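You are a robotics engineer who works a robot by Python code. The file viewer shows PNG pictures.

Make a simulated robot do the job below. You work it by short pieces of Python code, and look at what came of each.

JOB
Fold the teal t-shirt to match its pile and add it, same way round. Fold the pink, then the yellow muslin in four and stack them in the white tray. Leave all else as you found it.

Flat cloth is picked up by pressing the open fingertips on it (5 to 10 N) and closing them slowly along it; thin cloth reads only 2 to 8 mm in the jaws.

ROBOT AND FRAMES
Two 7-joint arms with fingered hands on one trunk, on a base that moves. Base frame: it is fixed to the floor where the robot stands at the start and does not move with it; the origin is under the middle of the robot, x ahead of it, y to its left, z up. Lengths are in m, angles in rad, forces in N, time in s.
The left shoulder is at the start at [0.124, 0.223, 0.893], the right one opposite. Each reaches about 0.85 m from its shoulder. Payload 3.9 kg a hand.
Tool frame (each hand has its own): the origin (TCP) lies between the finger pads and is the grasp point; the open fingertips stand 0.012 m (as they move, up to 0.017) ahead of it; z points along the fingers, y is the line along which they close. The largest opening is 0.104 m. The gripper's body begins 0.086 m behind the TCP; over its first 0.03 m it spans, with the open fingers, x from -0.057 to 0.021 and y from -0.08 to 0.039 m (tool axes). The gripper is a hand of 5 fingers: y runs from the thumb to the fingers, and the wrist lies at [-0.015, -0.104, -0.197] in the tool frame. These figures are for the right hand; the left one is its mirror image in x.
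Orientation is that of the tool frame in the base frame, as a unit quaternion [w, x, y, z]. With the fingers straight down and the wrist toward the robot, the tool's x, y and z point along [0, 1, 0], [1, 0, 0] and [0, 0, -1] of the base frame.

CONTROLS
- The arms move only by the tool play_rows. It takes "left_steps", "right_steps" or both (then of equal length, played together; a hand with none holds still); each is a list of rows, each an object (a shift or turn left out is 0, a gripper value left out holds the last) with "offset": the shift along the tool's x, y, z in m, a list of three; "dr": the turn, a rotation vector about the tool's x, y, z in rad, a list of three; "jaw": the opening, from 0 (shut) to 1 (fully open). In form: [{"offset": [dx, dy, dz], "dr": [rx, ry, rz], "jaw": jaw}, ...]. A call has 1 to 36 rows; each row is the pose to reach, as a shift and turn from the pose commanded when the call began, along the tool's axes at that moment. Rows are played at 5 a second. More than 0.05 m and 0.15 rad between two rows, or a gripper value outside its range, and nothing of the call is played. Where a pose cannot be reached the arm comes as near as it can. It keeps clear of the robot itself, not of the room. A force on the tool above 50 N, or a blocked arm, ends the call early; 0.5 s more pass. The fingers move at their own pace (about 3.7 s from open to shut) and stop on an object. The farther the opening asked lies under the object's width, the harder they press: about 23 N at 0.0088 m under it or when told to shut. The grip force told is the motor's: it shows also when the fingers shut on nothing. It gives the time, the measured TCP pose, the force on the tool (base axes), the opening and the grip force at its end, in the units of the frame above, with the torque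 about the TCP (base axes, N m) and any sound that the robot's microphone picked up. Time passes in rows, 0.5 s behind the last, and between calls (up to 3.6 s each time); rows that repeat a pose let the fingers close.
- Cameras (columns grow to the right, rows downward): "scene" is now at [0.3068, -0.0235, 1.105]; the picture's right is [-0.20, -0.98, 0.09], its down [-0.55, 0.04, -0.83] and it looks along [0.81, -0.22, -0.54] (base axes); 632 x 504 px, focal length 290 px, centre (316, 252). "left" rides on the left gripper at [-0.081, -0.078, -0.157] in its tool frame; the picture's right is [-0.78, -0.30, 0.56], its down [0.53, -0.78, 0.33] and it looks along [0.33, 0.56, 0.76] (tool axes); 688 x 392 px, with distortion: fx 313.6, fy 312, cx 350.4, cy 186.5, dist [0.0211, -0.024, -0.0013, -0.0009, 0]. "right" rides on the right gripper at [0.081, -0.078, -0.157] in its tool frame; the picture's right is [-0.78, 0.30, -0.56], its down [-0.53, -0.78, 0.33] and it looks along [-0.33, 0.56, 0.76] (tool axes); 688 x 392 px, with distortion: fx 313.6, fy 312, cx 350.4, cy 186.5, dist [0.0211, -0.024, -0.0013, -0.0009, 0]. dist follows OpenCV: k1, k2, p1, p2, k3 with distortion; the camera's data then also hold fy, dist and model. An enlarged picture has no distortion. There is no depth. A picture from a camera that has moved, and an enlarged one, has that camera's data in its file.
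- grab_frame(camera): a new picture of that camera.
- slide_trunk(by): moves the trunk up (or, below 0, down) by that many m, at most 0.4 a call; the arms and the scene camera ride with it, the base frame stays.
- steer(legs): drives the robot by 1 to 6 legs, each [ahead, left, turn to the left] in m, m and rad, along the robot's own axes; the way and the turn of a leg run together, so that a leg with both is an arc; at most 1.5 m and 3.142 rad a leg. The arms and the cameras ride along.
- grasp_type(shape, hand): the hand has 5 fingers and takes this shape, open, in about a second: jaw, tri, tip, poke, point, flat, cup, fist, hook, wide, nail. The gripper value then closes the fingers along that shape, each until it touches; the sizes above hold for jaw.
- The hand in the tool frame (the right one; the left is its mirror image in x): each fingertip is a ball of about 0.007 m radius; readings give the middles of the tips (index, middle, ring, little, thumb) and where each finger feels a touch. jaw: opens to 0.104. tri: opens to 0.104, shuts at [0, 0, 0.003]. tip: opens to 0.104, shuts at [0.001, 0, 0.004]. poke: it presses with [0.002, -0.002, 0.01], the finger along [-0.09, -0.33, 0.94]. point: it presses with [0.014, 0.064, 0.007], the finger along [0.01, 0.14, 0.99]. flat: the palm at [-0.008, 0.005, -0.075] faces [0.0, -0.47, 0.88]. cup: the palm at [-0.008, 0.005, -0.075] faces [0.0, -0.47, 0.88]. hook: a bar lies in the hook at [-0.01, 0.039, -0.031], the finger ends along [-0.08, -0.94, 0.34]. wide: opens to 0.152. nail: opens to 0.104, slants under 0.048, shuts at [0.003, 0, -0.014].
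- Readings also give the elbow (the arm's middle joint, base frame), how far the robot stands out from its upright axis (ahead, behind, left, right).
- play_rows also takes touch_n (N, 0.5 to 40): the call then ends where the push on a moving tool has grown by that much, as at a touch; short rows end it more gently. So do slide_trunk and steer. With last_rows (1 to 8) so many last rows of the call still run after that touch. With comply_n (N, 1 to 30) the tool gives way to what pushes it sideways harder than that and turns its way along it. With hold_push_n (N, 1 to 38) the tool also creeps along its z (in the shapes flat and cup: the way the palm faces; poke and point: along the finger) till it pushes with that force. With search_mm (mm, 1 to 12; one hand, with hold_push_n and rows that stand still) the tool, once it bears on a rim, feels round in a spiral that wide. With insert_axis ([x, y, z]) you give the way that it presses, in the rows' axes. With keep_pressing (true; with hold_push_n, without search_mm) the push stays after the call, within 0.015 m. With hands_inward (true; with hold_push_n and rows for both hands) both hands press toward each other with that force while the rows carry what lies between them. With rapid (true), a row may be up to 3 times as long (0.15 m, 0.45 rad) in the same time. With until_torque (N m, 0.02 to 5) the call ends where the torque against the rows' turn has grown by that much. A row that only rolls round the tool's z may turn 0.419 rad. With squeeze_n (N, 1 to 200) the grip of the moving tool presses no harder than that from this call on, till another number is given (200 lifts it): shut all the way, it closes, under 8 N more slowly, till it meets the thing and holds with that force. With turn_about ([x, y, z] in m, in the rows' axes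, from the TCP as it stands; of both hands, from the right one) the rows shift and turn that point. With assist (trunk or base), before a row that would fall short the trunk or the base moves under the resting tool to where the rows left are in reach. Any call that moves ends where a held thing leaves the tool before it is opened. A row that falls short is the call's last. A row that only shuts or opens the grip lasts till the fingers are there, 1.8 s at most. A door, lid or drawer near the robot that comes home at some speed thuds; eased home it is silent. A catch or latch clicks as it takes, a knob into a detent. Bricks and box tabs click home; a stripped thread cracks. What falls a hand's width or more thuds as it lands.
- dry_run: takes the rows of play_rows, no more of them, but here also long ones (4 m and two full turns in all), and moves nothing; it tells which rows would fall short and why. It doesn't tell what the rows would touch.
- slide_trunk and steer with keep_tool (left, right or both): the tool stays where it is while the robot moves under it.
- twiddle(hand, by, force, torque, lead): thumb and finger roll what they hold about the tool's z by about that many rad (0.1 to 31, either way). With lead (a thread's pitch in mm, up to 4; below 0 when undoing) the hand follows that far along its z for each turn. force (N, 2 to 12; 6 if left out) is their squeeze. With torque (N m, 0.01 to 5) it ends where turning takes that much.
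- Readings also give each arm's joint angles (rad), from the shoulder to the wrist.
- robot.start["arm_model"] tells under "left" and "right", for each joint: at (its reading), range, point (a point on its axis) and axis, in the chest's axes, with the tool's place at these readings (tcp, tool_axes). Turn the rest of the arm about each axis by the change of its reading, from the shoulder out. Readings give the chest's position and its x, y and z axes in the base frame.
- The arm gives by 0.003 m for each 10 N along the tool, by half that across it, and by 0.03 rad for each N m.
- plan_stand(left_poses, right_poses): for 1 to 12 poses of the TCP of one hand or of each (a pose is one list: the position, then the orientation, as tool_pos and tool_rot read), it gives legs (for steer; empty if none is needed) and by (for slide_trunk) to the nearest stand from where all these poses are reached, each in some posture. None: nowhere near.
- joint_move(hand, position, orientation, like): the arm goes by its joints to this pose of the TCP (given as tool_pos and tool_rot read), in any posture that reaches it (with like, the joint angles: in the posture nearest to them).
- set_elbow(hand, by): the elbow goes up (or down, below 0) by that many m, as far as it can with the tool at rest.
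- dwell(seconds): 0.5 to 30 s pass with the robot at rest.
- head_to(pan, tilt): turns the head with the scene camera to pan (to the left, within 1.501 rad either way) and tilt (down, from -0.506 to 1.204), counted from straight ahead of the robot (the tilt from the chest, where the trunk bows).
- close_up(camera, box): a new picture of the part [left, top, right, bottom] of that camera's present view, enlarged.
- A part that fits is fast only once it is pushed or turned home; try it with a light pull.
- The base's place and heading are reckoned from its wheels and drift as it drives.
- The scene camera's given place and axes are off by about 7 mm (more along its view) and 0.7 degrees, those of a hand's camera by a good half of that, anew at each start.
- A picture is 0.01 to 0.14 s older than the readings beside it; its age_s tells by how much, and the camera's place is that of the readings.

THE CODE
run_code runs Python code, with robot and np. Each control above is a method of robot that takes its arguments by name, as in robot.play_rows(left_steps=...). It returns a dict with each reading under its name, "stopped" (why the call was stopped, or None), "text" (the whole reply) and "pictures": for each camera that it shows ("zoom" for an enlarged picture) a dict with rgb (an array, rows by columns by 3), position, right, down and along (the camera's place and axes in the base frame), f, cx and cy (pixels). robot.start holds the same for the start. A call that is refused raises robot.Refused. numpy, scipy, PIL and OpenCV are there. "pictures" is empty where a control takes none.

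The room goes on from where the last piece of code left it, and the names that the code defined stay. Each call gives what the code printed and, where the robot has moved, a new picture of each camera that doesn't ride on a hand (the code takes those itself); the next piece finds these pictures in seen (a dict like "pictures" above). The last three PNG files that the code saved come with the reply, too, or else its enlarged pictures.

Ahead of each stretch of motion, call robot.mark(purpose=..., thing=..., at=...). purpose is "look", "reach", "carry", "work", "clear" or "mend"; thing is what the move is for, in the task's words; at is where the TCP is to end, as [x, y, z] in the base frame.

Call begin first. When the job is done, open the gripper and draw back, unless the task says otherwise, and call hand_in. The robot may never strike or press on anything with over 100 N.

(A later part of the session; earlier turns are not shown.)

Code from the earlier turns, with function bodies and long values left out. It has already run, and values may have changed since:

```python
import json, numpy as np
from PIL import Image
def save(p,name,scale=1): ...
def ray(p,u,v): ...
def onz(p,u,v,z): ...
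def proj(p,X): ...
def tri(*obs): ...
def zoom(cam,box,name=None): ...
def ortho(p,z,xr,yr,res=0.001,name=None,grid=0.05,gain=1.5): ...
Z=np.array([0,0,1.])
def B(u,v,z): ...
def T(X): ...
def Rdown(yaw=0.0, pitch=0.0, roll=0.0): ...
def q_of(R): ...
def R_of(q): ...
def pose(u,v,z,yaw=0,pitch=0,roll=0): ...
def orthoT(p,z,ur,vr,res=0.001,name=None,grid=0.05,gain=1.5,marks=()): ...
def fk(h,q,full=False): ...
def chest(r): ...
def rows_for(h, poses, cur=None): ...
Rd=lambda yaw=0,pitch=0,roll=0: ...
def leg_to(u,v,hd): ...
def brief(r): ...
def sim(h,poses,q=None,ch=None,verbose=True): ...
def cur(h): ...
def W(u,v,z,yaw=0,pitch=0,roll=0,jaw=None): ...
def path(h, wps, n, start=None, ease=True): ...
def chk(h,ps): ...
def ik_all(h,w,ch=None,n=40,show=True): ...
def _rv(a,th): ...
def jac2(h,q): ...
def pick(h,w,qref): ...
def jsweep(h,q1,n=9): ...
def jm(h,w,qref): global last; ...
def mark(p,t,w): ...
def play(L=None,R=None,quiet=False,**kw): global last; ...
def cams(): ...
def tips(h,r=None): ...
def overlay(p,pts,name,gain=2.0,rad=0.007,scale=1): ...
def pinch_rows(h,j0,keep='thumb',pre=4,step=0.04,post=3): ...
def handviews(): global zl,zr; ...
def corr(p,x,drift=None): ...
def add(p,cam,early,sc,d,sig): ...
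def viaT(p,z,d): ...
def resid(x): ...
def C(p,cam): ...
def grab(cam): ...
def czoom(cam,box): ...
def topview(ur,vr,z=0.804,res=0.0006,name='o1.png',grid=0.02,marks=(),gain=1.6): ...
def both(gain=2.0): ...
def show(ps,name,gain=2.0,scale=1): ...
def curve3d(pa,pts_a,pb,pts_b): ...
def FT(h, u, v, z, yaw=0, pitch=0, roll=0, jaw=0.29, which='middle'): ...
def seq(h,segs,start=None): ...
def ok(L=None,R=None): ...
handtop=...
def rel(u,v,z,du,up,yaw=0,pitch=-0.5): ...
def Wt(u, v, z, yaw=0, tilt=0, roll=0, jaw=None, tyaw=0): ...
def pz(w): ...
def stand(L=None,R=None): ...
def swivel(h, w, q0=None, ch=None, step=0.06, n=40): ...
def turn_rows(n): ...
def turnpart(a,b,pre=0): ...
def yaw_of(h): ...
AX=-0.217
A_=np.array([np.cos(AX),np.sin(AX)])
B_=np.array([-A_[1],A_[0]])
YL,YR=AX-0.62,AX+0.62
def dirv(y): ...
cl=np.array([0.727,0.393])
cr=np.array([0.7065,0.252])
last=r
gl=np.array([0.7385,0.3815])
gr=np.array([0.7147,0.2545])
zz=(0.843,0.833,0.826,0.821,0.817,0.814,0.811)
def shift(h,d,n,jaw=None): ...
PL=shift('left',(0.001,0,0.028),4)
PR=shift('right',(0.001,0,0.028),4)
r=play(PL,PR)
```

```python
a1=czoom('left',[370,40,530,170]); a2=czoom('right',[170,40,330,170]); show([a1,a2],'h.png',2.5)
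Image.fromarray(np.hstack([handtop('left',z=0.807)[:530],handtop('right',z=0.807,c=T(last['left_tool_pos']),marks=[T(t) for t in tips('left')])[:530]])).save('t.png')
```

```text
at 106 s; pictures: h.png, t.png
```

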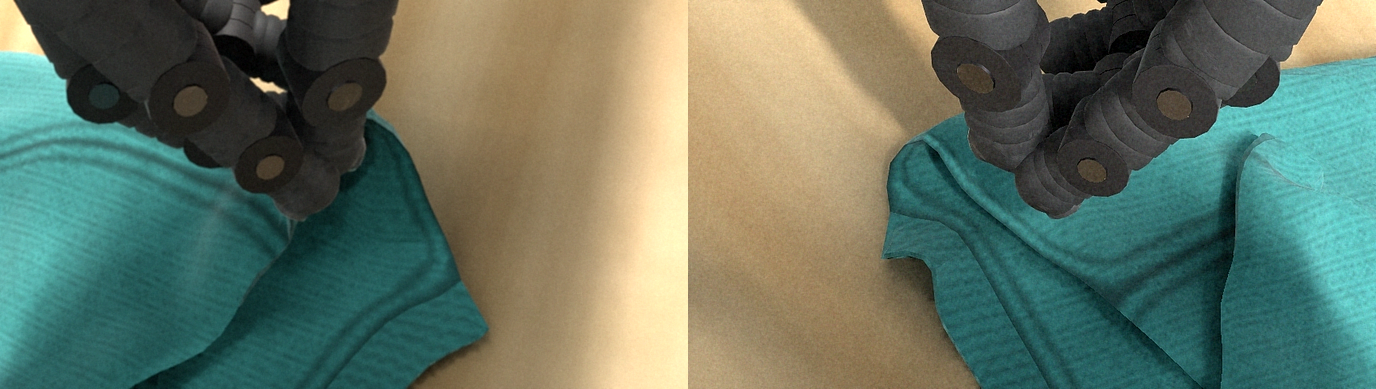

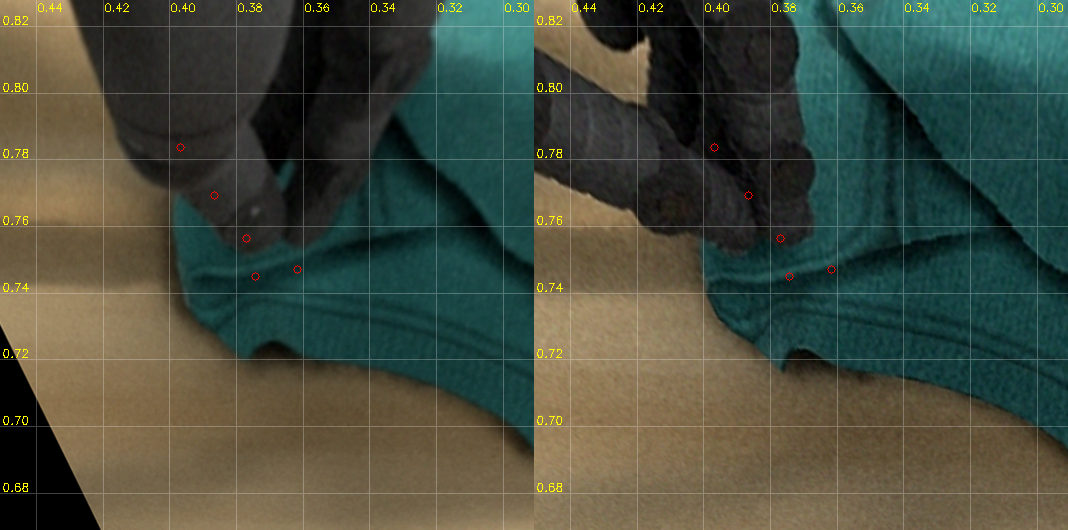

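```python
gl=np.array([0.738,0.376]); gr=np.array([0.719,0.2555])
p,R_=cur('right')
PR=[(p+B(0,0,-0.008),R_,0),(p+B(0,0,-0.014),R_,0.06),(p+B(0,0,-0.014),R_,0.12),(p+B(0,0,-0.01),R_,0.18),(p+B(0,0,-0.004),R_,0.24)]
PR+=path('right',[W(*gr,0.843,yaw=YR,pitch=0.07,jaw=0.36)],5,start=PR[-1])
PL=path('left',[W(*gl,0.843,yaw=YL,pitch=0.07,jaw=0.36)],10)
mark('mend','teal t-shirt',PL[-1]); play(PL,PR)
Image.fromarray(np.hstack([handtop('left',z=0.807)[:530],handtop('right',z=0.807)[:530]])).save('h.png'); both()
```

```text
t=109.2 stopped=None
 left uvz=[0.7376 0.3759 0.843 ] gap=0.0356 grip=0.1 F=[-0.   0.1  0.1] elbow=[0.388 0.522 0.93 ]
 right uvz=[0.7199 0.2559 0.8424] gap=0.0358 grip=0.2 F=[ 0.1  0.  -0.3] elbow=[ 0.655 -0.106  1.04 ]
 base uv=[0.3835 0.1802] hd=0.003 out=[0.42, 0.34, 0.41, 0.34] chest=[0.3571 0.1782 1.2342]
  left joints allow a turn about the tool's z of: [3.491, -1.047]
  right joints allow a turn about the tool's z of: [0.873, -1.222]
  stops so far: 1
at 109 s; pictures: scene, h.png, b.png
```

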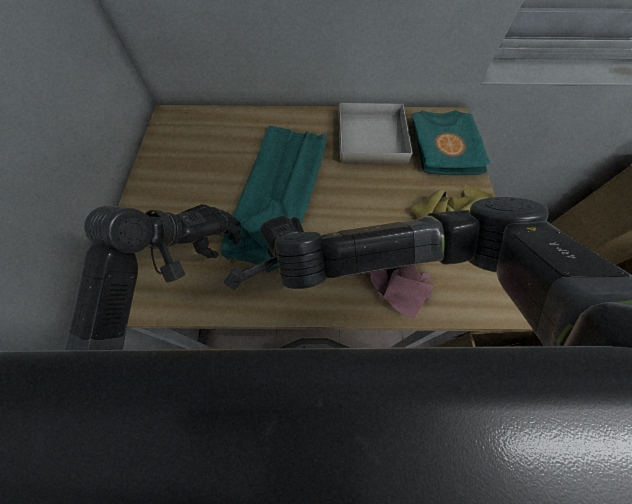

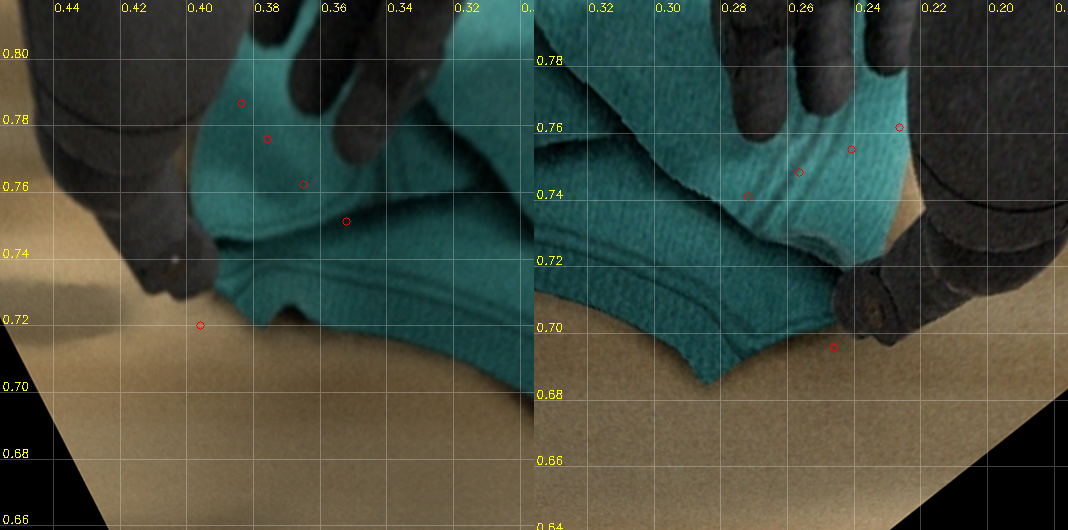

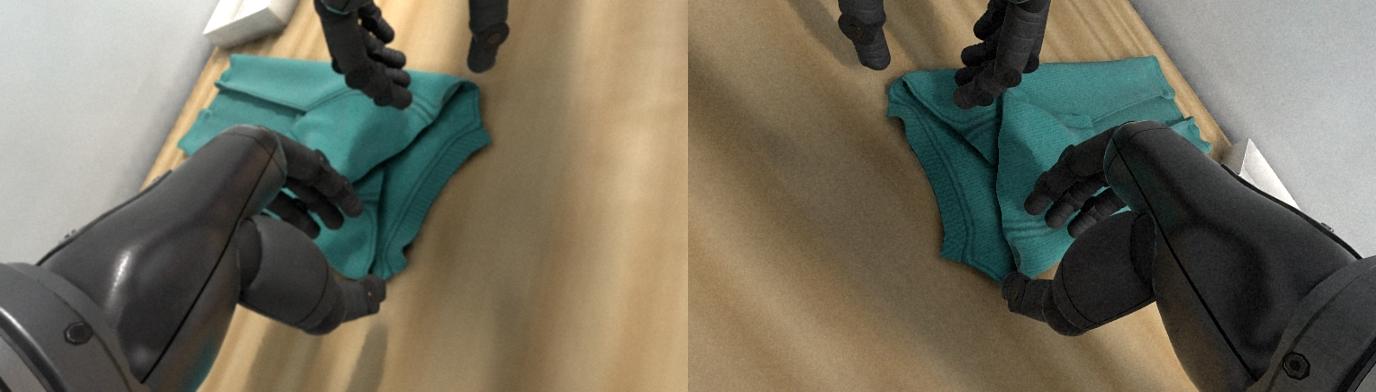

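```python
def pinch_rows(h,j0,keep='thumb',pre=3,step=0.04,post=2,sink=0.0):
    p,R=cur(h); out=[(p,R,None)]*pre
    sgn={'thumb':-1,'fingers':1,None:0}[keep]; d=R[:,1].copy(); d[2]=0; d/=np.linalg.norm(d)
    js=list(np.arange(j0-step,0.065,-step))+[0]
    for j in js: out.append((p+d*sgn*0.052*(j0-max(j,0.04))-Z*sink*(j0-j)/j0,R,j))
    return out+[out[-1]]*post
gl=np.array([0.738,0.3755]); gr=np.array([0.7165,0.255])
zz=(0.833,0.826,0.821,0.817,0.814,0.811,0.809)
PL=[W(*gl,z,yaw=YL,pitch=0.07) for z in zz]; PR=[W(*gr,z,yaw=YR,pitch=0.07) for z in zz]
mark('reach','teal t-shirt',W(*gl,0.815)); play(PL,PR,touch_n=4); print(T(tips('left'))[:,2],T(tips('right'))[:,2])
PL=pinch_rows('left',0.36,keep='fingers',pre=4,sink=0.0015); PR=pinch_rows('right',0.36,keep='fingers',pre=4,sink=0.0015)
mark('work','teal t-shirt',PL[-1]); r=play(PL,PR,hold_push_n=8)
print(r['left_fingertips'],r['right_fingertips']);print(T(tips('left'))[:,2],T(tips('right'))[:,2])
handviews(); a1=czoom('left',[330,30,530,190]); a2=czoom('right',[170,30,370,190]); show([a1,a2],'t.png',2.5)
```

```text
t=111.3 stopped=stopped in row 7 (left hand): the force on the tool changed by as much as was asked; the commanded pose now lies on the row's line, as far along as the tool got
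 left uvz=[0.738  0.3753 0.8156] gap=0.0348 grip=0.0 F=[-0.5  0.3  0.8] elbow=[0.379 0.515 0.928]
 right uvz=[0.716  0.2554 0.815 ] gap=0.0376 grip=0.0 F=[-0.1 -0.4  0.6] elbow=[ 0.647 -0.106  1.03 ]
 base uv=[0.3835 0.1802] hd=0.003 out=[0.42, 0.34, 0.4, 0.34] chest=[0.357  0.1782 1.2341]
  left joints allow a turn about the tool's z of: [3.491, -0.873]
  right joints allow a turn about the tool's z of: [1.745, -1.396]
  stops so far: 1
  stopped in row 7 (left hand): the force on the tool changed by as much as was asked; the commanded pose now lies on the row's line, as far along as the tool got
[0.8122 0.8142 0.8173 0.8302 0.8106] [0.813  0.8135 0.8165 0.8285 0.8097]
t=114.7 stopped=None
 left uvz=[0.7492 0.3626 0.8156] gap=0.0000 grip=23.0 F=[-0.3 -0.6  8.3] elbow=[0.394 0.51  0.925]
 right uvz=[0.7311 0.263  0.8137] gap=0.0068 grip=23.0 F=[-1.7 -0.   9.2] elbow=[ 0.65  -0.099  1.031]
 base uv=[0.3835 0.1802] hd=0.003 out=[0.42, 0.34, 0.4, 0.33] chest=[0.3554 0.1774 1.2341]
  left_mean force: [-1.03, 0.77, 11.26]
  right_mean force: [-1.6, -0.72, 8.99]
  left joints allow a turn about the tool's z of: [3.491, -0.873]
  right joints allow a turn about the tool's z of: [1.047, -1.222]
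  stops so far: 1
[[-0.0066, 0.0044, 0.004], [0.0108, 0.0024, 0.0042], [0.0286, 0.0, -0.0004], [0.0415, 0.0019, -0.0117], [-0.0004, -0.0043, 0.0031]] [[0.005, 0.0108, 0.0039], [-0.0114, 0.0089, 0.0025], [-0.0276, 0.0066, 0.0013], [-0.0432, 0.0081, -0.0121], [0.0029, -0.0007, -0.0013]]
[0.8119 0.8116 0.8161 0.8275 0.8122] [0.8106 0.8119 0.813  0.8265 0.8149]
at 115 s; pictures: scene, h.png, t.png
```

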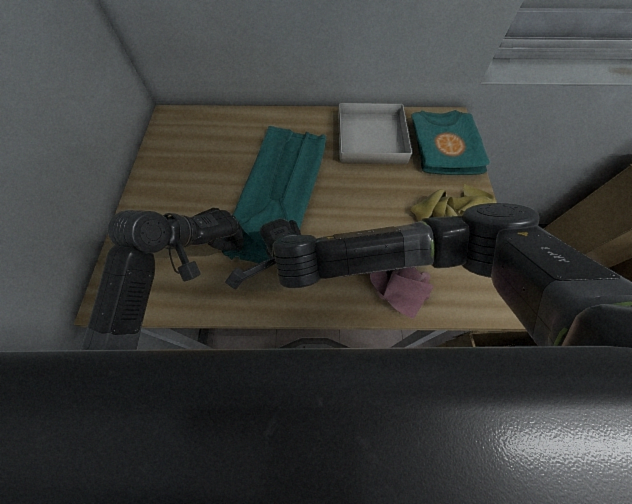

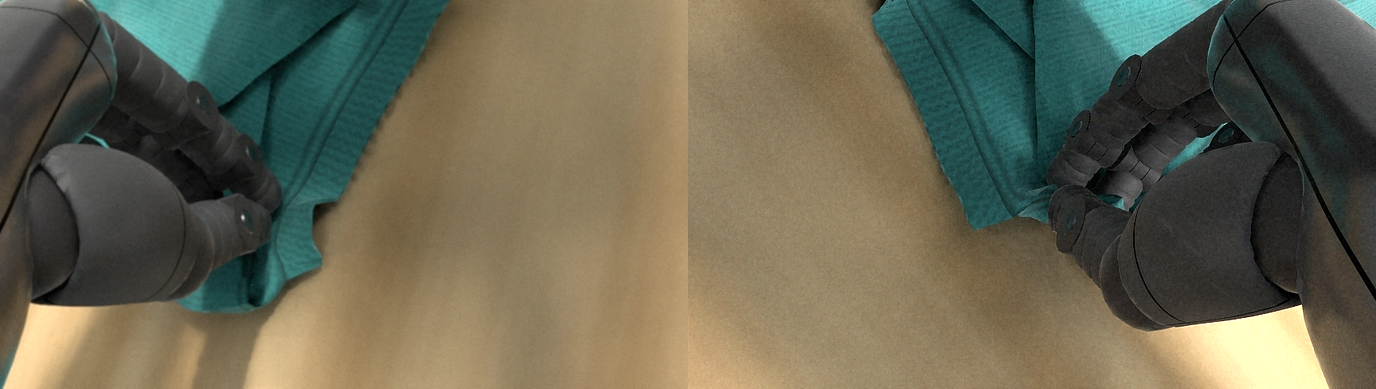

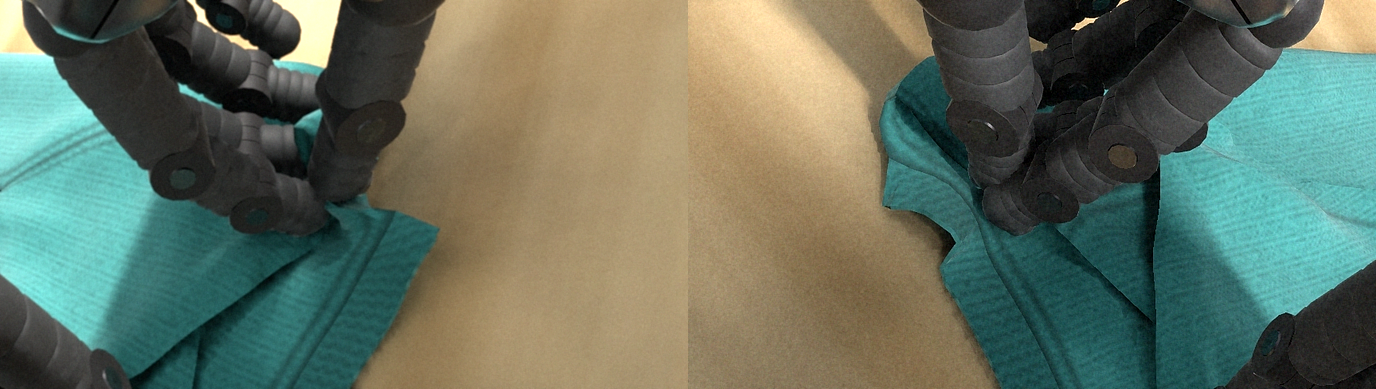

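```python
PL=shift('left',(0.0,0,0.026),4); PR=shift('right',(0.0,0,0.014),4)
mark('work','teal t-shirt',PL[-1]); r=play(PL,PR); print(r['left_fingertips'],r['right_fingertips'])
handviews(); a1=czoom('left',[330,30,530,190]); a2=czoom('right',[170,30,370,190]); show([a1,a2],'t.png',2.5)
handtop('left',z=0.807,name='o1.png');
```

```text
t=116.3 stopped=None
 left uvz=[0.7495 0.3634 0.8364] gap=0.0000 grip=11.9 F=[0. 0. 0.] elbow=[0.401 0.515 0.927]
 right uvz=[0.7322 0.2617 0.8229] gap=0.0034 grip=23.5 F=[ 0.1 -0.2 -0.2] elbow=[ 0.653 -0.1    1.035]
 base uv=[0.3835 0.1802] hd=0.003 out=[0.42, 0.34, 0.4, 0.33] chest=[0.3573 0.1782 1.2341]
  left joints allow a turn about the tool's z of: [3.491, -1.047]
  right joints allow a turn about the tool's z of: [1.047, -1.222]
  stops so far: 1
[[-0.006, 0.0066, 0.005], [0.011, 0.0004, 0.003], [0.0277, 0.003, 0.0001], [0.0417, 0.0048, -0.0122], [0.001, 0.0017, 0.0017]] [[0.0085, 0.0106, 0.0045], [-0.0117, 0.0074, 0.0035], [-0.0285, 0.0026, -0.0004], [-0.0433, 0.0053, -0.0111], [0.0027, 0.0001, -0.0013]]
at 117 s; pictures: scene, h.png, t.png, o1.png
```

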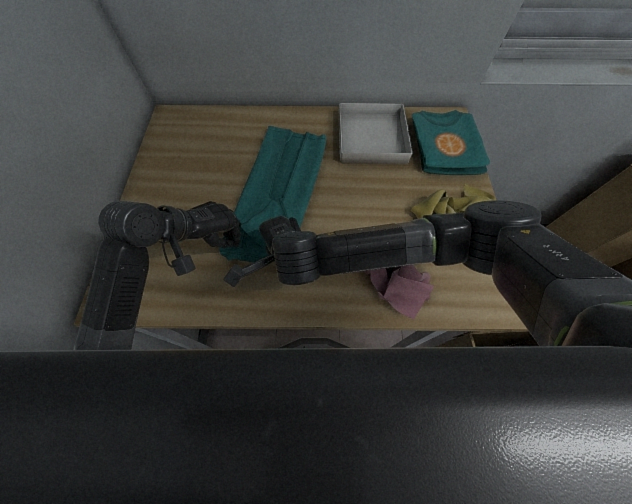

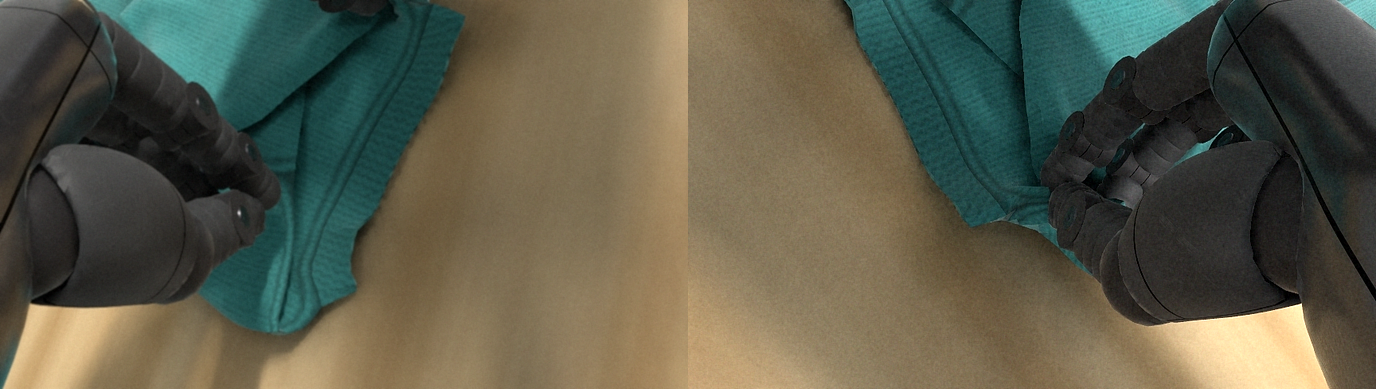

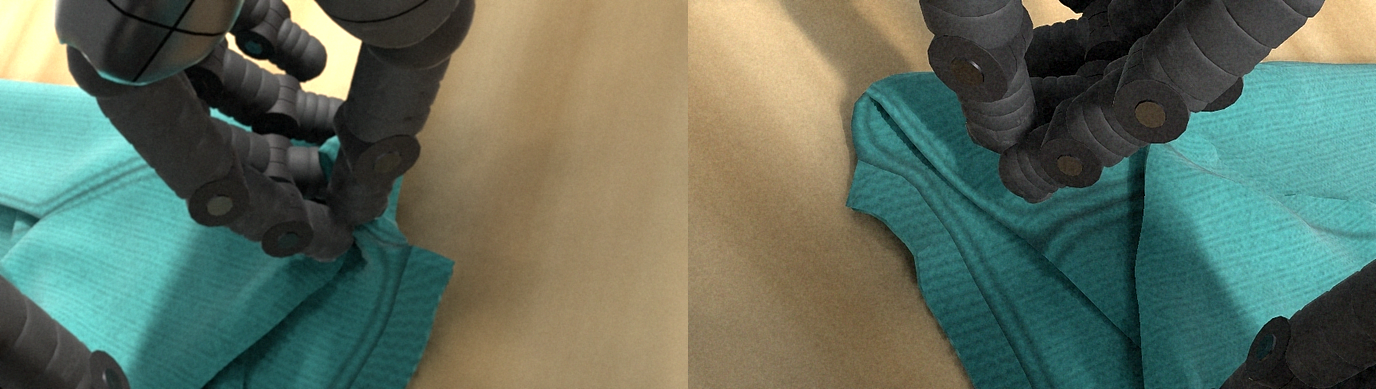

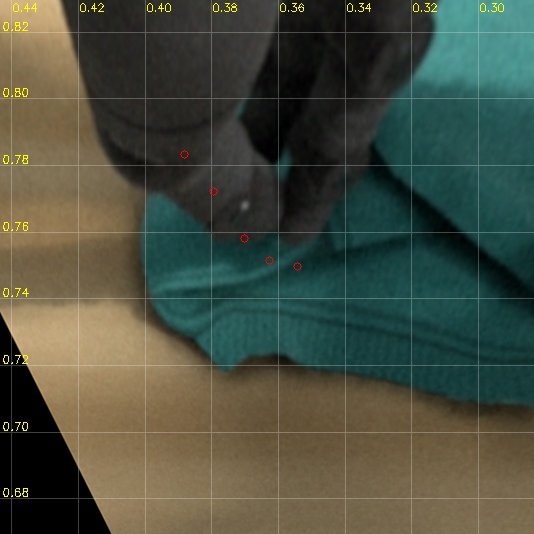

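```python
def scoop_rows(u,v,z,yaw,j0,dh=0.0045,keep=1.0,pre=3,post=2,step=0.04,sgn=1):
    # thumb (sgn=1) or fingers (sgn=-1) stay dh lower than the other side while closing
    d=dirv(yaw); out=[]
    js=[j0]*pre+list(np.arange(j0-step,0.065,-step))+[0]*(1+post)
    for j in js:
        je=max(j,0.04); ph=sgn*np.arcsin(dh/(0.015+0.104*je)); s=sgn*keep*0.052*(j0-je)
        out.append(W(u+d[0]*s,v+d[1]*s,z,yaw=yaw,pitch=ph,jaw=j))
    return out
j0=0.31; ph0=np.arcsin(0.0045/(0.015+0.104*j0))
gl=np.array([0.731,0.406])+dirv(YL)*0.024; print(gl,ph0)
PL=path('left',[W(*gl,0.836,yaw=YL,pitch=ph0,jaw=j0)],6)+[W(*gl,z,yaw=YL,pitch=ph0,jaw=j0) for z in(0.829,0.823,0.819,0.816,0.813,0.81)]
mark('mend','teal t-shirt',W(*gl,0.815)); play(PL,None,touch_n=4); print(T(tips('left')))
a2=czoom('right',[170,30,370,190])
PL=scoop_rows(*T(last['left_tool_pos']),YL,j0)
mark('work','teal t-shirt',PL[-1]); r=play(PL,None,hold_push_n=7); print(r['left_fingertips'],T(tips('left'))[:,2])
a1=czoom('left',[260,130,560,340]); a3=czoom('right',[170,30,370,190]); show([a2,a3],'t.png',2.5); show([a1],'h.png',2.5)
```

```text
[0.7471 0.3882] 0.09540291156268496
t=120.2 stopped=stopped in row 12 (left hand): the force on the tool changed by as much as was asked; the commanded pose now lies on the row's line, as far along as the tool got
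 left uvz=[0.7469 0.388  0.816 ] gap=0.0308 grip=0.0 F=[-0.4  0.2  0.4] elbow=[0.384 0.525 0.931]
 right uvz=[0.7322 0.2616 0.8232] gap=0.0034 grip=23.1 F=[-0.  -0.2 -0.2] elbow=[ 0.653 -0.1    1.035]
 base uv=[0.3835 0.1802] hd=0.003 out=[0.43, 0.34, 0.41, 0.33] chest=[0.3572 0.1784 1.2341]
  left joints allow a turn about the tool's z of: [3.316, -1.047]
  stops so far: 1
  stopped in row 12 (left hand): the force on the tool changed by as much as was asked; the commanded pose now lies on the row's line, as far along as the tool got
[[0.7579 0.3671 0.8147]
 [0.7709 0.3786 0.8137]
 [0.7838 0.3895 0.819 ]
 [0.7954 0.3989 0.8307]
 [0.731  0.4053 0.8109]]
t=123.3 stopped=None
 left uvz=[0.7575 0.3776 0.8125] gap=0.0068 grip=22.9 F=[-1.   0.2  7.9] elbow=[0.37  0.516 0.928]
 right uvz=[0.7316 0.2615 0.8235] gap=0.0034 grip=23.4 F=[-0.1  0.3 -0.1] elbow=[ 0.653 -0.1    1.035]
 base uv=[0.3835 0.1802] hd=0.003 out=[0.43, 0.34, 0.4, 0.33] chest=[0.3562 0.1781 1.2342]
  left_mean force: [-0.71, 1.12, 6.63]
  right_mean force: [-0.12, -0.02, -0.16]
  left joints allow a turn about the tool's z of: [4.189, -0.873]
  stops so far: 1
[[-0.0053, 0.0118, 0.0037], [0.0109, 0.0104, 0.003], [0.0277, 0.0057, 0.0], [0.0431, 0.0086, -0.0122], [-0.0027, -0.0031, -0.0002]] [0.8118 0.8122 0.8141 0.8267 0.8119]
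at 124 s; pictures: scene, t.png, h.png
```

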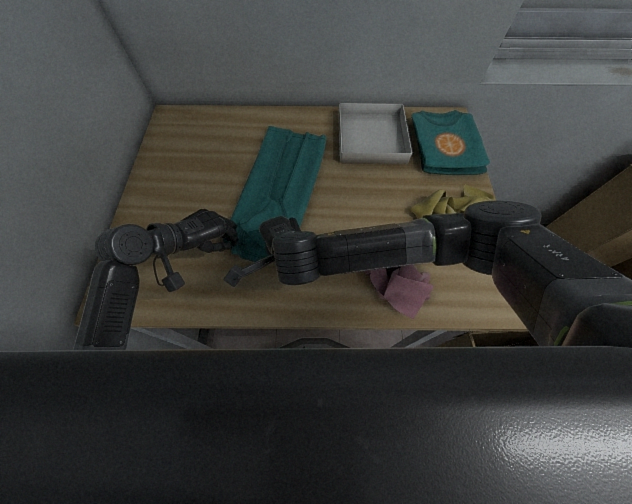

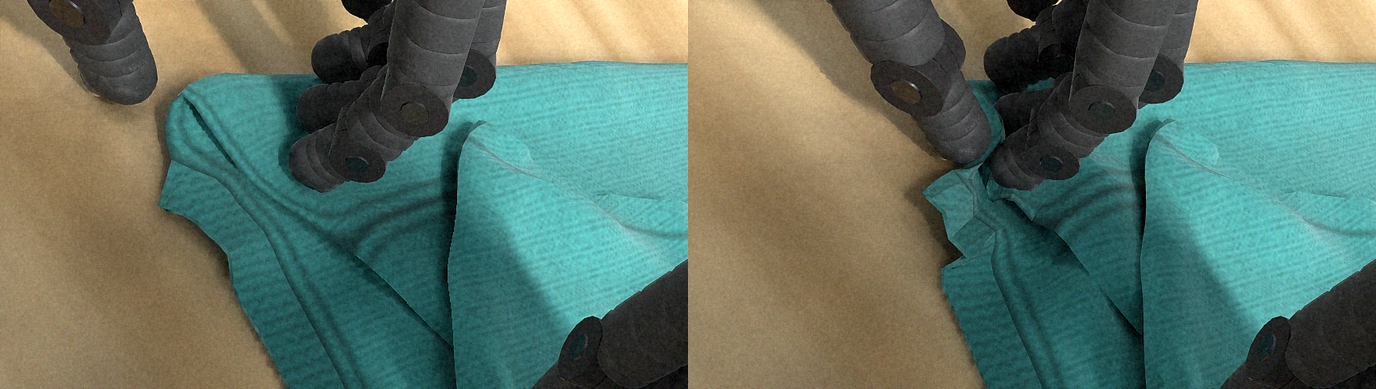

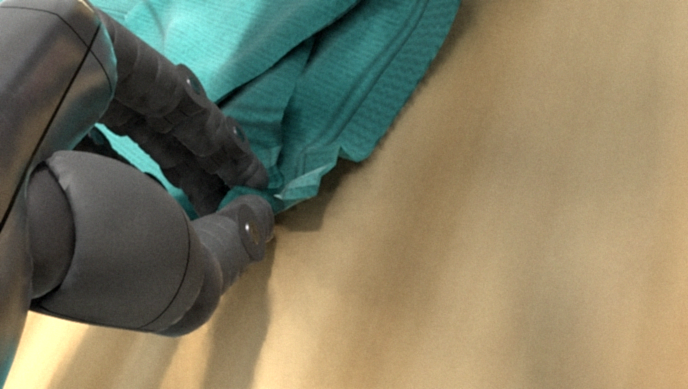

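```python
O_=np.array([0.722,0.3225])
def SP(a,b,z,side,tilt,yawrel=0.62,jaw=None):
    p=O_+A_*a+B_*b
    return Wt(p[0],p[1],z,yaw=AX-side*yawrel,tilt=tilt,tyaw=AX,jaw=jaw)
arc1=[(0.027,0.85,0.12),(0.05,0.905,0.2),(0.09,0.953,0.26),(0.142,0.985,0.28)]
PL=path('left',[SP(a,0.002+0.061+0.012*(a-0.027)/0.115,z,1,t) for a,z,t in arc1],16)
PR=path('right',[SP(a,0.002-0.061+0.012*(a-0.027)/0.115*0,z,-1,t) for a,z,t in arc1],16)
PL=path('left',[SP(a,0.063-0.12*(a-0.027),z,1,t) for a,z,t in arc1],16)
PR=path('right',[SP(a,-0.059-0.12*(a-0.027),z,-1,t) for a,z,t in arc1],16)
print(chk('left',PL),chk('right',PR)); o=sim('left',PL); print(np.array([a[3] for a in o[::5]]).round(2)); sim('right',PR)
if ok(PL,PR):
    mark('work','teal t-shirt',PL[-1]); r=play(PL,PR); both()
```

```text
(np.float64(0.0219), 0.044) (np.float64(0.02), 0.025)
left maxerr 0.0003 elbow max v 0.527 min z 0.927 wrist max v 0.494 end elbow [0.54  0.504 0.958] q [ 0.43  0.32 -0.12  1.98  0.76 -1.48 -0.47]
[[-0.13  0.36  0.04  1.98  0.95 -1.17 -0.78]
 [ 0.    0.39 -0.02  2.11  0.8  -1.36 -0.58]
 [ 0.26  0.36 -0.06  2.11  0.79 -1.46 -0.48]
 [ 0.43  0.32 -0.12  1.98  0.76 -1.48 -0.47]]
right maxerr 0.0002 elbow max v -0.092 min z 1.038 wrist max v 0.209 end elbow [ 0.694 -0.125  1.128] q [ 1.23  0.31 -1.47  1.94  0.4  -1.47  1.14]
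t=127.5 stopped=stopped in row 16 (left hand): the held thing left the tool; the commanded pose is now the measured one
 left uvz=[0.8693 0.3408 0.9777] gap=0.0000 grip=22.5 F=[0.1 0.2 0. ] elbow=[0.537 0.505 0.957]
 right uvz=[0.8429 0.2212 0.9823] gap=0.0032 grip=23.3 F=[-0.2  0.  -0.4] elbow=[ 0.696 -0.126  1.124]
 base uv=[0.3835 0.1802] hd=0.003 out=[0.53, 0.34, 0.39, 0.36] chest=[0.3589 0.1777 1.2338]
  left joints allow a turn about the tool's z of: [3.316, -1.222]
  right joints allow a turn about the tool's z of: [0.698, -3.84]
  stops so far: 1
  stopped in row 16 (left hand): the held thing left the tool; the commanded pose is now the measured one
at 128 s; pictures: scene, b.png
```

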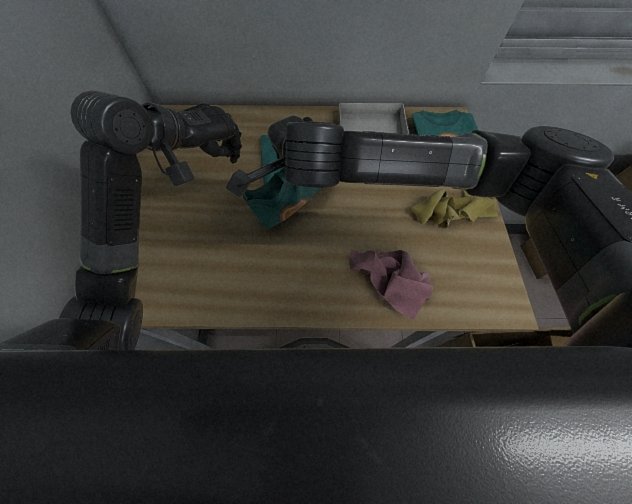

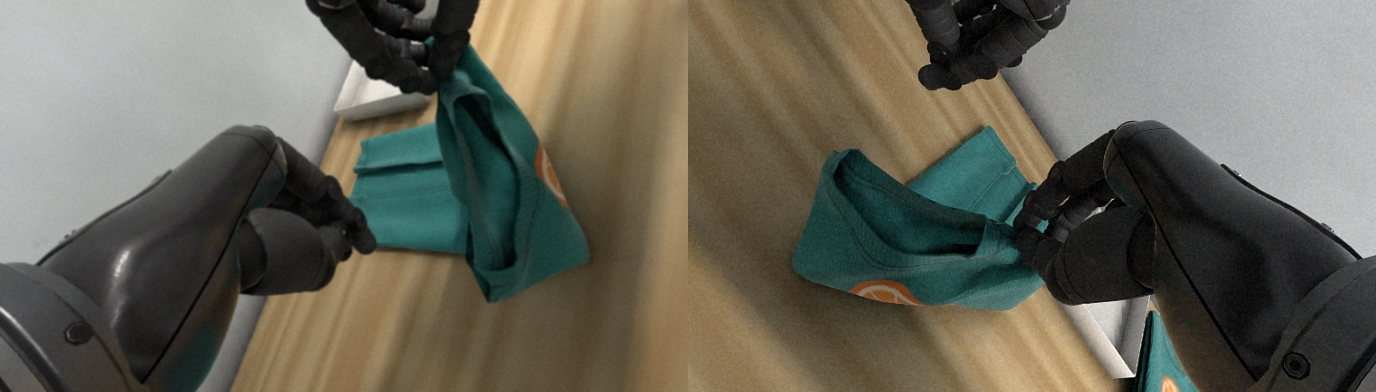

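```python
a1=czoom('left',[340,10,640,330]); a2=czoom('right',[70,90,400,340]); a3=czoom('scene',[215,115,345,235])
print(a1['rgb'].shape,a2['rgb'].shape)
show([a1],'h1.png',2.6,1.5); show([a2],'h2.png',2.6,1.5); show([a3],'h3.png',2.2,1.3)
```

```text
(389, 688, 3) (389, 688, 3)
at 130 s; pictures: h1.png, h2.png, h3.png
```

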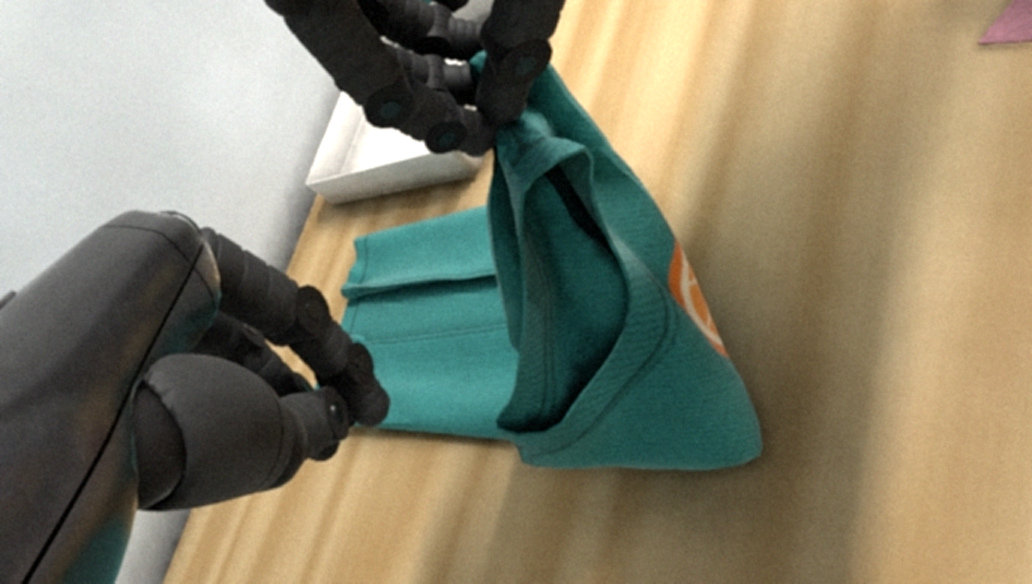

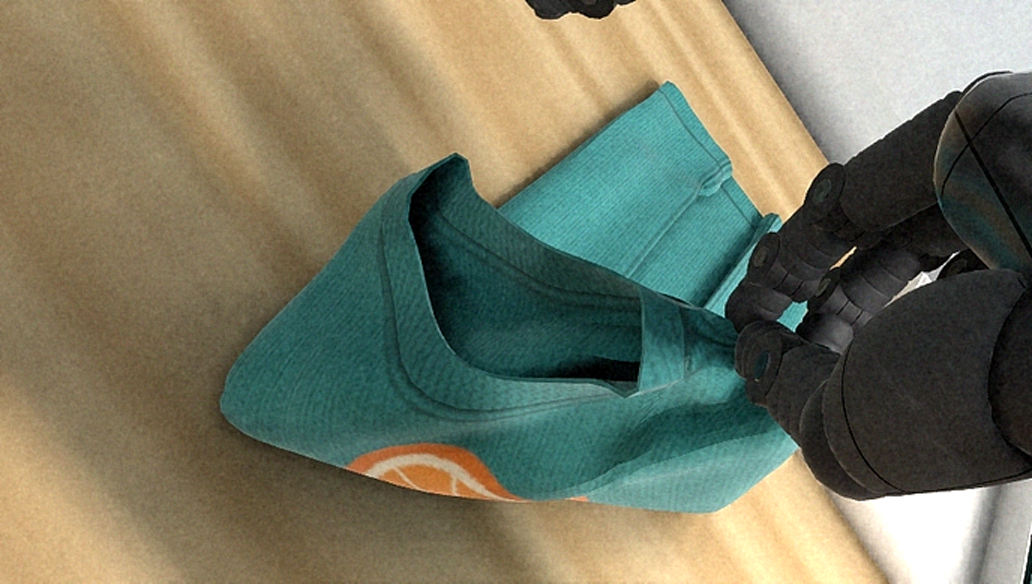

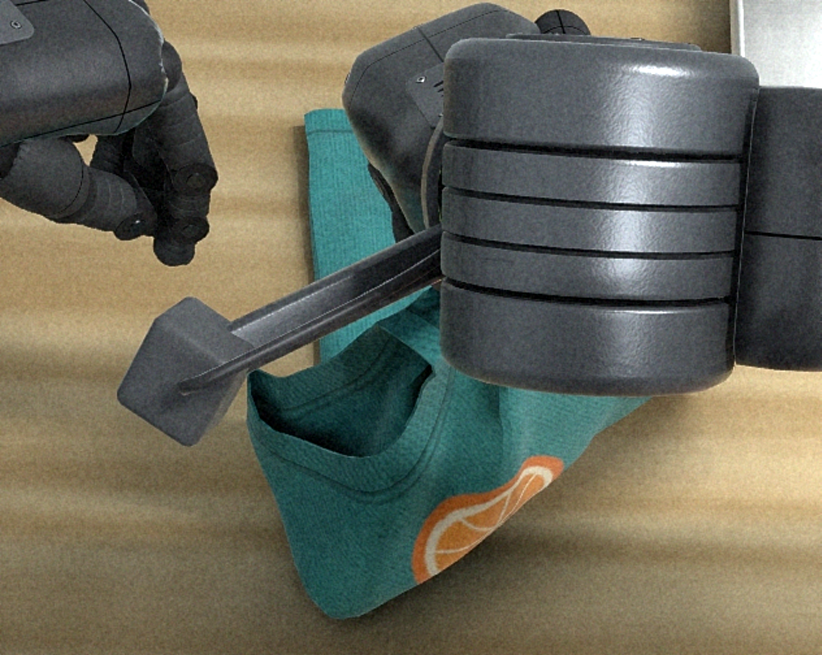

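```python
def t3(n,p1=None,p2=None,p3=None,s=(1.5,1.5,1.3)):
    ob=[(c,p[0]/k,p[1]/k) for c,p,k in zip((a1,a2,a3),(p1,p2,p3),s) if p is not None]
    X,e=tri(*ob); print(n,T(X),e); return T(X)
t3('neck L',(500,425),(460,153),(250,372))
t3('bulge',(760,455),(222,405),(338,616))
t3('front mid',(625,320),(450,350),(375,457))
t3('neck R',(585,148),(628,396),(432,375))
t3('neck R back',(545,140),(641,288),(380,324))
t3('shoulder L',(523,462),(390,190),(252,440))
t3('hem L',None,(668,82),(305,112))
t3('orange top',(725,355),(350,468),(418,581))
for n,p in [('edgeL',(500,207)),('hemL',(668,82)),('hemflap',(775,215))]: print(n,T(onz(a2,p[0]/1.5,p[1]/1.5,0.808)))
for n,p in [('edgeL',(497,440)),('edgeR',(487,208)),('hemR',(355,239))]: print(n,T(onz(a1,p[0]/1.5,p[1]/1.5,0.808)))
for n,p in [('right base',(720,510)),('r2',(797,452))]: print(n,T(onz(a2,p[0]/1.5,p[1]/1.5,0.812)))
print(T(onz(a3,645/1.3,398/1.3,0.812)))
```

```text
neck L [0.8624 0.3194 0.905 ] [0.0004, 0.0007, 0.0011]
bulge [0.7986 0.2942 0.8187] [0.001, 0.0028, 0.0023]
front mid [0.8262 0.2685 0.8959] [0.0011, 0.0029, 0.0018]
neck R [0.8165 0.2372 0.961 ] [0.0025, 0.0028, 0.001]
neck R back [0.8135 0.2549 0.9886] [0.0009, 0.003, 0.0026]
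shoulder L [0.8685 0.328  0.859 ] [0.0074, 0.004, 0.0033]
hem L [1.1195 0.3339 0.8049] [0.0007, 0.0007]
orange top [0.8121 0.2561 0.8287] [0.0032, 0.0029, 0.0009]
edgeL [0.9392 0.3113 0.808 ]
hemL [1.1147 0.3326 0.808 ]
hemflap [1.1296 0.2144 0.808 ]
edgeL [0.9304 0.3125 0.808 ]
edgeR [0.9942 0.1444 0.808 ]
hemR [1.1443 0.1571 0.808 ]
right base [0.9328 0.1239 0.812 ]
r2 [1.0024 0.1026 0.812 ]
[0.924  0.1561 0.812 ]
at 130 s; pictures: none, as the robot has not moved
```

```python
k=dict(yaw=-0.55,pitch=-0.1,jaw=0.55)
PL=path('left',[W(0.868,0.33,0.955,yaw=-0.65,pitch=0.05,jaw=0.55),W(0.866,0.322,0.925,**k)],11)
P2=path('left',[W(0.861,0.317,0.882,**k)],5,start=PL[-1])
print(chk('left',PL))
if ok(PL+P2):
    mark('mend','teal t-shirt',P2[-1]); play(PL,None)
    a1=czoom('left',[260,60,620,340]); a2=czoom('right',[70,50,400,300])
    overlay(a1,[B(0.861,0.317,0.882)],'h1.png',2.6,0.003,1.5); overlay(a2,[B(0.861,0.317,0.882)],'h2.png',2.6,0.003,1.5)
```

```text
(np.float64(0.0084), 0.064)
t=132.7 stopped=None
 left uvz=[0.8655 0.3216 0.9253] gap=0.0574 grip=0.1 F=[-0.3  0.3  0. ] elbow=[0.567 0.471 0.962]
 right uvz=[0.8429 0.2206 0.9822] gap=0.0032 grip=23.3 F=[-0.2 -0.  -0.4] elbow=[ 0.697 -0.127  1.124]
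 base uv=[0.3835 0.1802] hd=0.003 out=[0.56, 0.34, 0.36, 0.36] chest=[0.3589 0.1775 1.2338]
  left joints allow a turn about the tool's z of: [3.142, -1.047]
  stops so far: 1
at 133 s; pictures: scene, h1.png, h2.png
```

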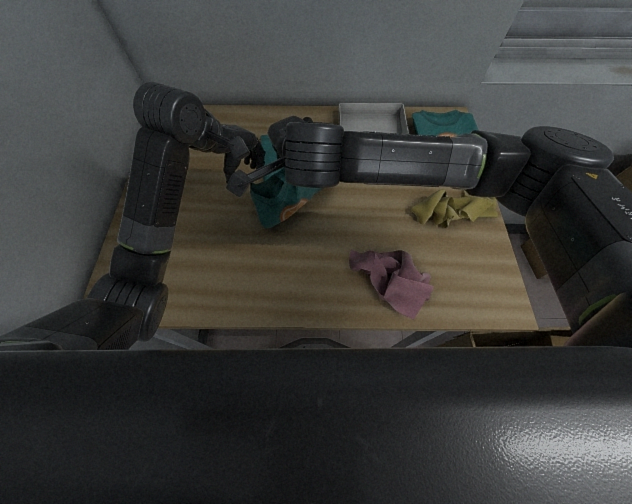

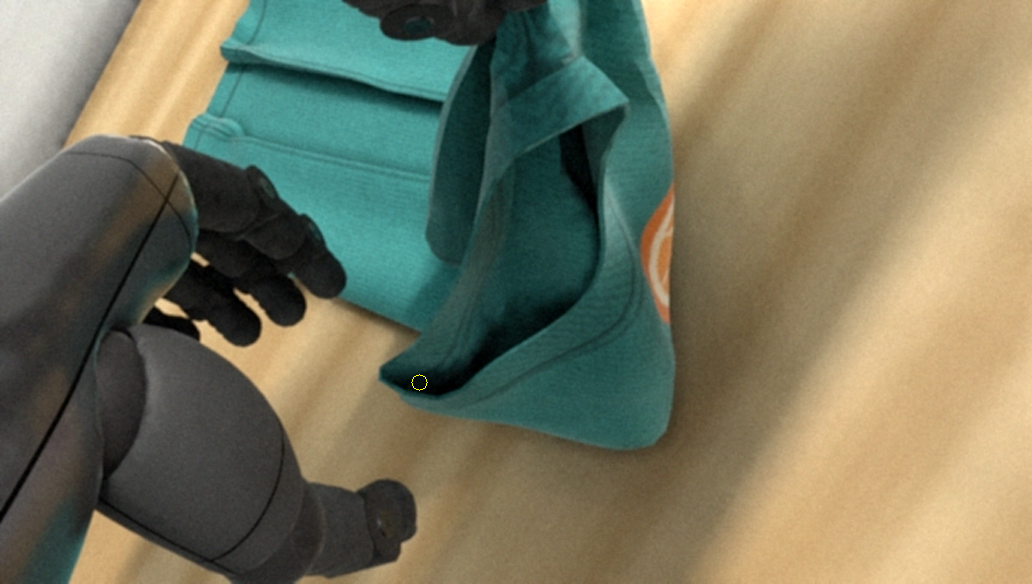

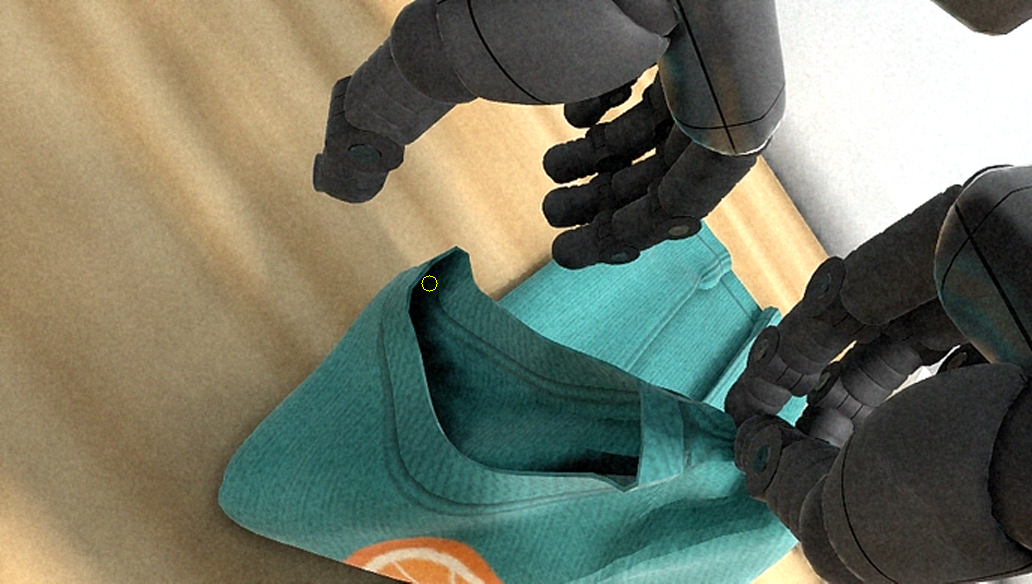

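```python
k=dict(yaw=-0.55,pitch=-0.1)
PL=path('left',[W(0.86,0.315,0.895,**k,jaw=0.55),W(0.852,0.307,0.877,**k,jaw=0.55)],5)+[W(0.852,0.307,0.877,**k,jaw=0.0)]*3
mark('mend','teal t-shirt',PL[-1]); r=play(PL,None); print(r['left_fingertips'])
a1=czoom('left',[260,60,620,340]); a2=czoom('right',[70,50,400,300]); show([a1,a2],'h.png',2.6)
```

```text
t=137.2 stopped=None
 left uvz=[0.8515 0.3079 0.8781] gap=0.0000 grip=22.9 F=[0.1 0.2 0.1] elbow=[0.538 0.466 0.945]
 right uvz=[0.8428 0.2206 0.9822] gap=0.0032 grip=23.4 F=[-0.2 -0.  -0.6] elbow=[ 0.697 -0.127  1.124]
 base uv=[0.3835 0.1802] hd=0.003 out=[0.53, 0.34, 0.35, 0.36] chest=[0.3587 0.1775 1.2338]
  left_mean force: [0.09, 0.08, 0.17]
  right_mean force: [-0.25, 0.04, -0.42]
  left joints allow a turn about the tool's z of: [3.142, -0.873]
  stops so far: 1
[[-0.0053, 0.0056, 0.0048], [0.0131, 0.001, 0.0034], [0.029, 0.0003, 0.001], [0.0422, 0.0018, -0.0133], [0.0014, -0.0089, 0.0039]]
at 137 s; pictures: scene, h.png
```

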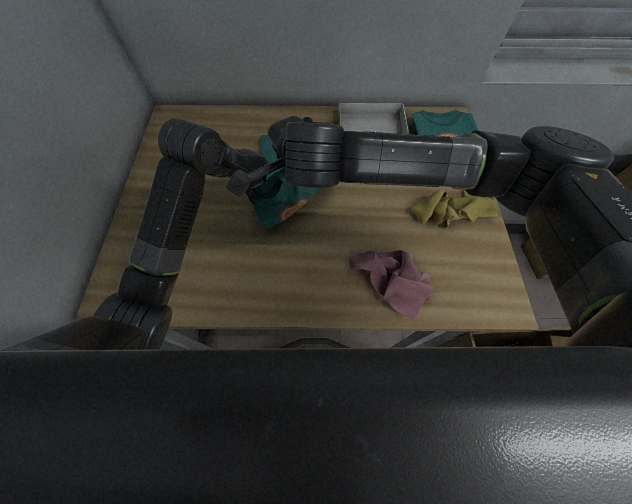

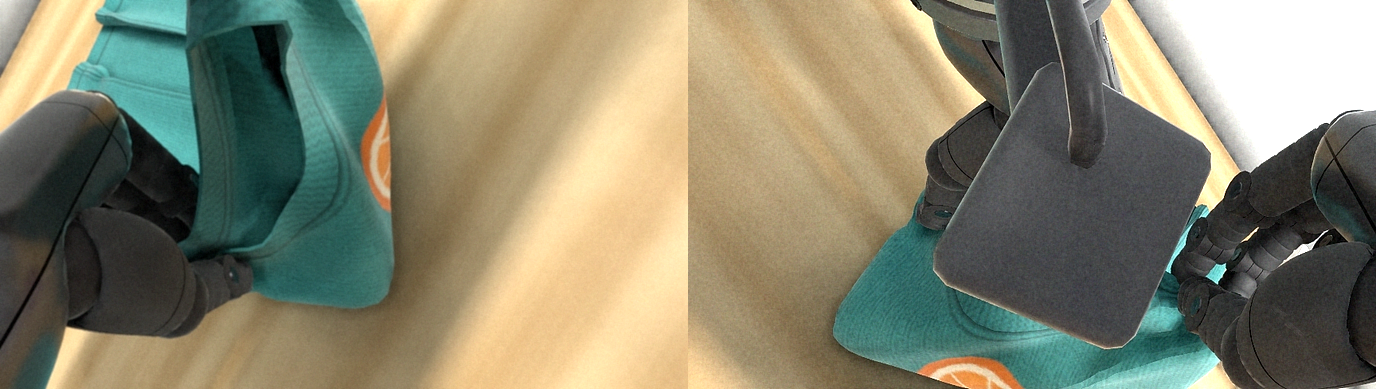

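```python
AX=0.1; A_=dirv(AX); B_=np.array([-A_[1],A_[0]]); O_=np.array([1.132,0.2455])
def camgap(PL,PR):
    out=[]
    for (pl,Rl,_),(pr,Rr,_) in zip(PL,PR):
        cl=pl+Rl@(np.array([-0.081,-0.078,-0.157])-0.012*np.array([0.33,0.56,0.76])); cr=pr+Rr@(np.array([0.081,-0.078,-0.157])-0.012*np.array([-0.33,0.56,0.76]))
        out.append((np.linalg.norm(cl-cr),np.linalg.norm(pl-pr)))
    return np.array(out).T.round(3)
PL=path('left',[SP(-0.255,0.068,0.93,1,0.05,0.72),SP(-0.245,0.06,0.97,1,0.15,0.7)],14)
PR=path('right',[SP(-0.265,-0.035,0.977,-1,0.2,0.72),SP(-0.245,-0.06,0.972,-1,0.15,0.66)],14)
print(camgap(PL,PR)); sim('left',PL); sim('right',PR)
if ok(PL,PR) and camgap(PL,PR)[0].min()>0.062:
    mark('work','teal t-shirt',PL[-1]); r=play(PL,PR); both(2.3); show([czoom('scene',[215,105,355,235])],'h3.png',2.2)
```

```text
[[0.081 0.079 0.077 0.075 0.072 0.07  0.072 0.076 0.081 0.087 0.087 0.089 0.092 0.094]
 [0.133 0.129 0.125 0.119 0.114 0.109 0.104 0.102 0.102 0.103 0.106 0.111 0.116 0.12 ]]
left maxerr 0.0001 elbow max v 0.467 min z 0.945 wrist max v 0.364 end elbow [0.57  0.457 0.96 ] q [ 0.52  0.19 -0.33  1.93  0.43 -1.56 -0.12]
right maxerr 0.0002 elbow max v -0.129 min z 1.125 wrist max v 0.173 end elbow [ 0.675 -0.2    1.158] q [ 1.3   0.56 -1.46  1.78  0.87 -0.95  0.57]
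t=141.3 stopped=None
 left uvz=[0.8825 0.28   0.9691] gap=0.0000 grip=23.4 F=[-0.1 -0.  -0.4] elbow=[0.572 0.469 0.966]
 right uvz=[0.8929 0.1622 0.9724] gap=0.0000 grip=23.2 F=[-0.3  0.3  0. ] elbow=[ 0.676 -0.201  1.157]
 base uv=[0.3835 0.1802] hd=0.003 out=[0.56, 0.34, 0.36, 0.44] chest=[0.3589 0.1769 1.2341]
  left joints allow a turn about the tool's z of: [3.316, -1.396]
  right joints allow a turn about the tool's z of: [2.618, -3.142]
  stops so far: 1
at 142 s; pictures: scene, b.png, h3.png
```

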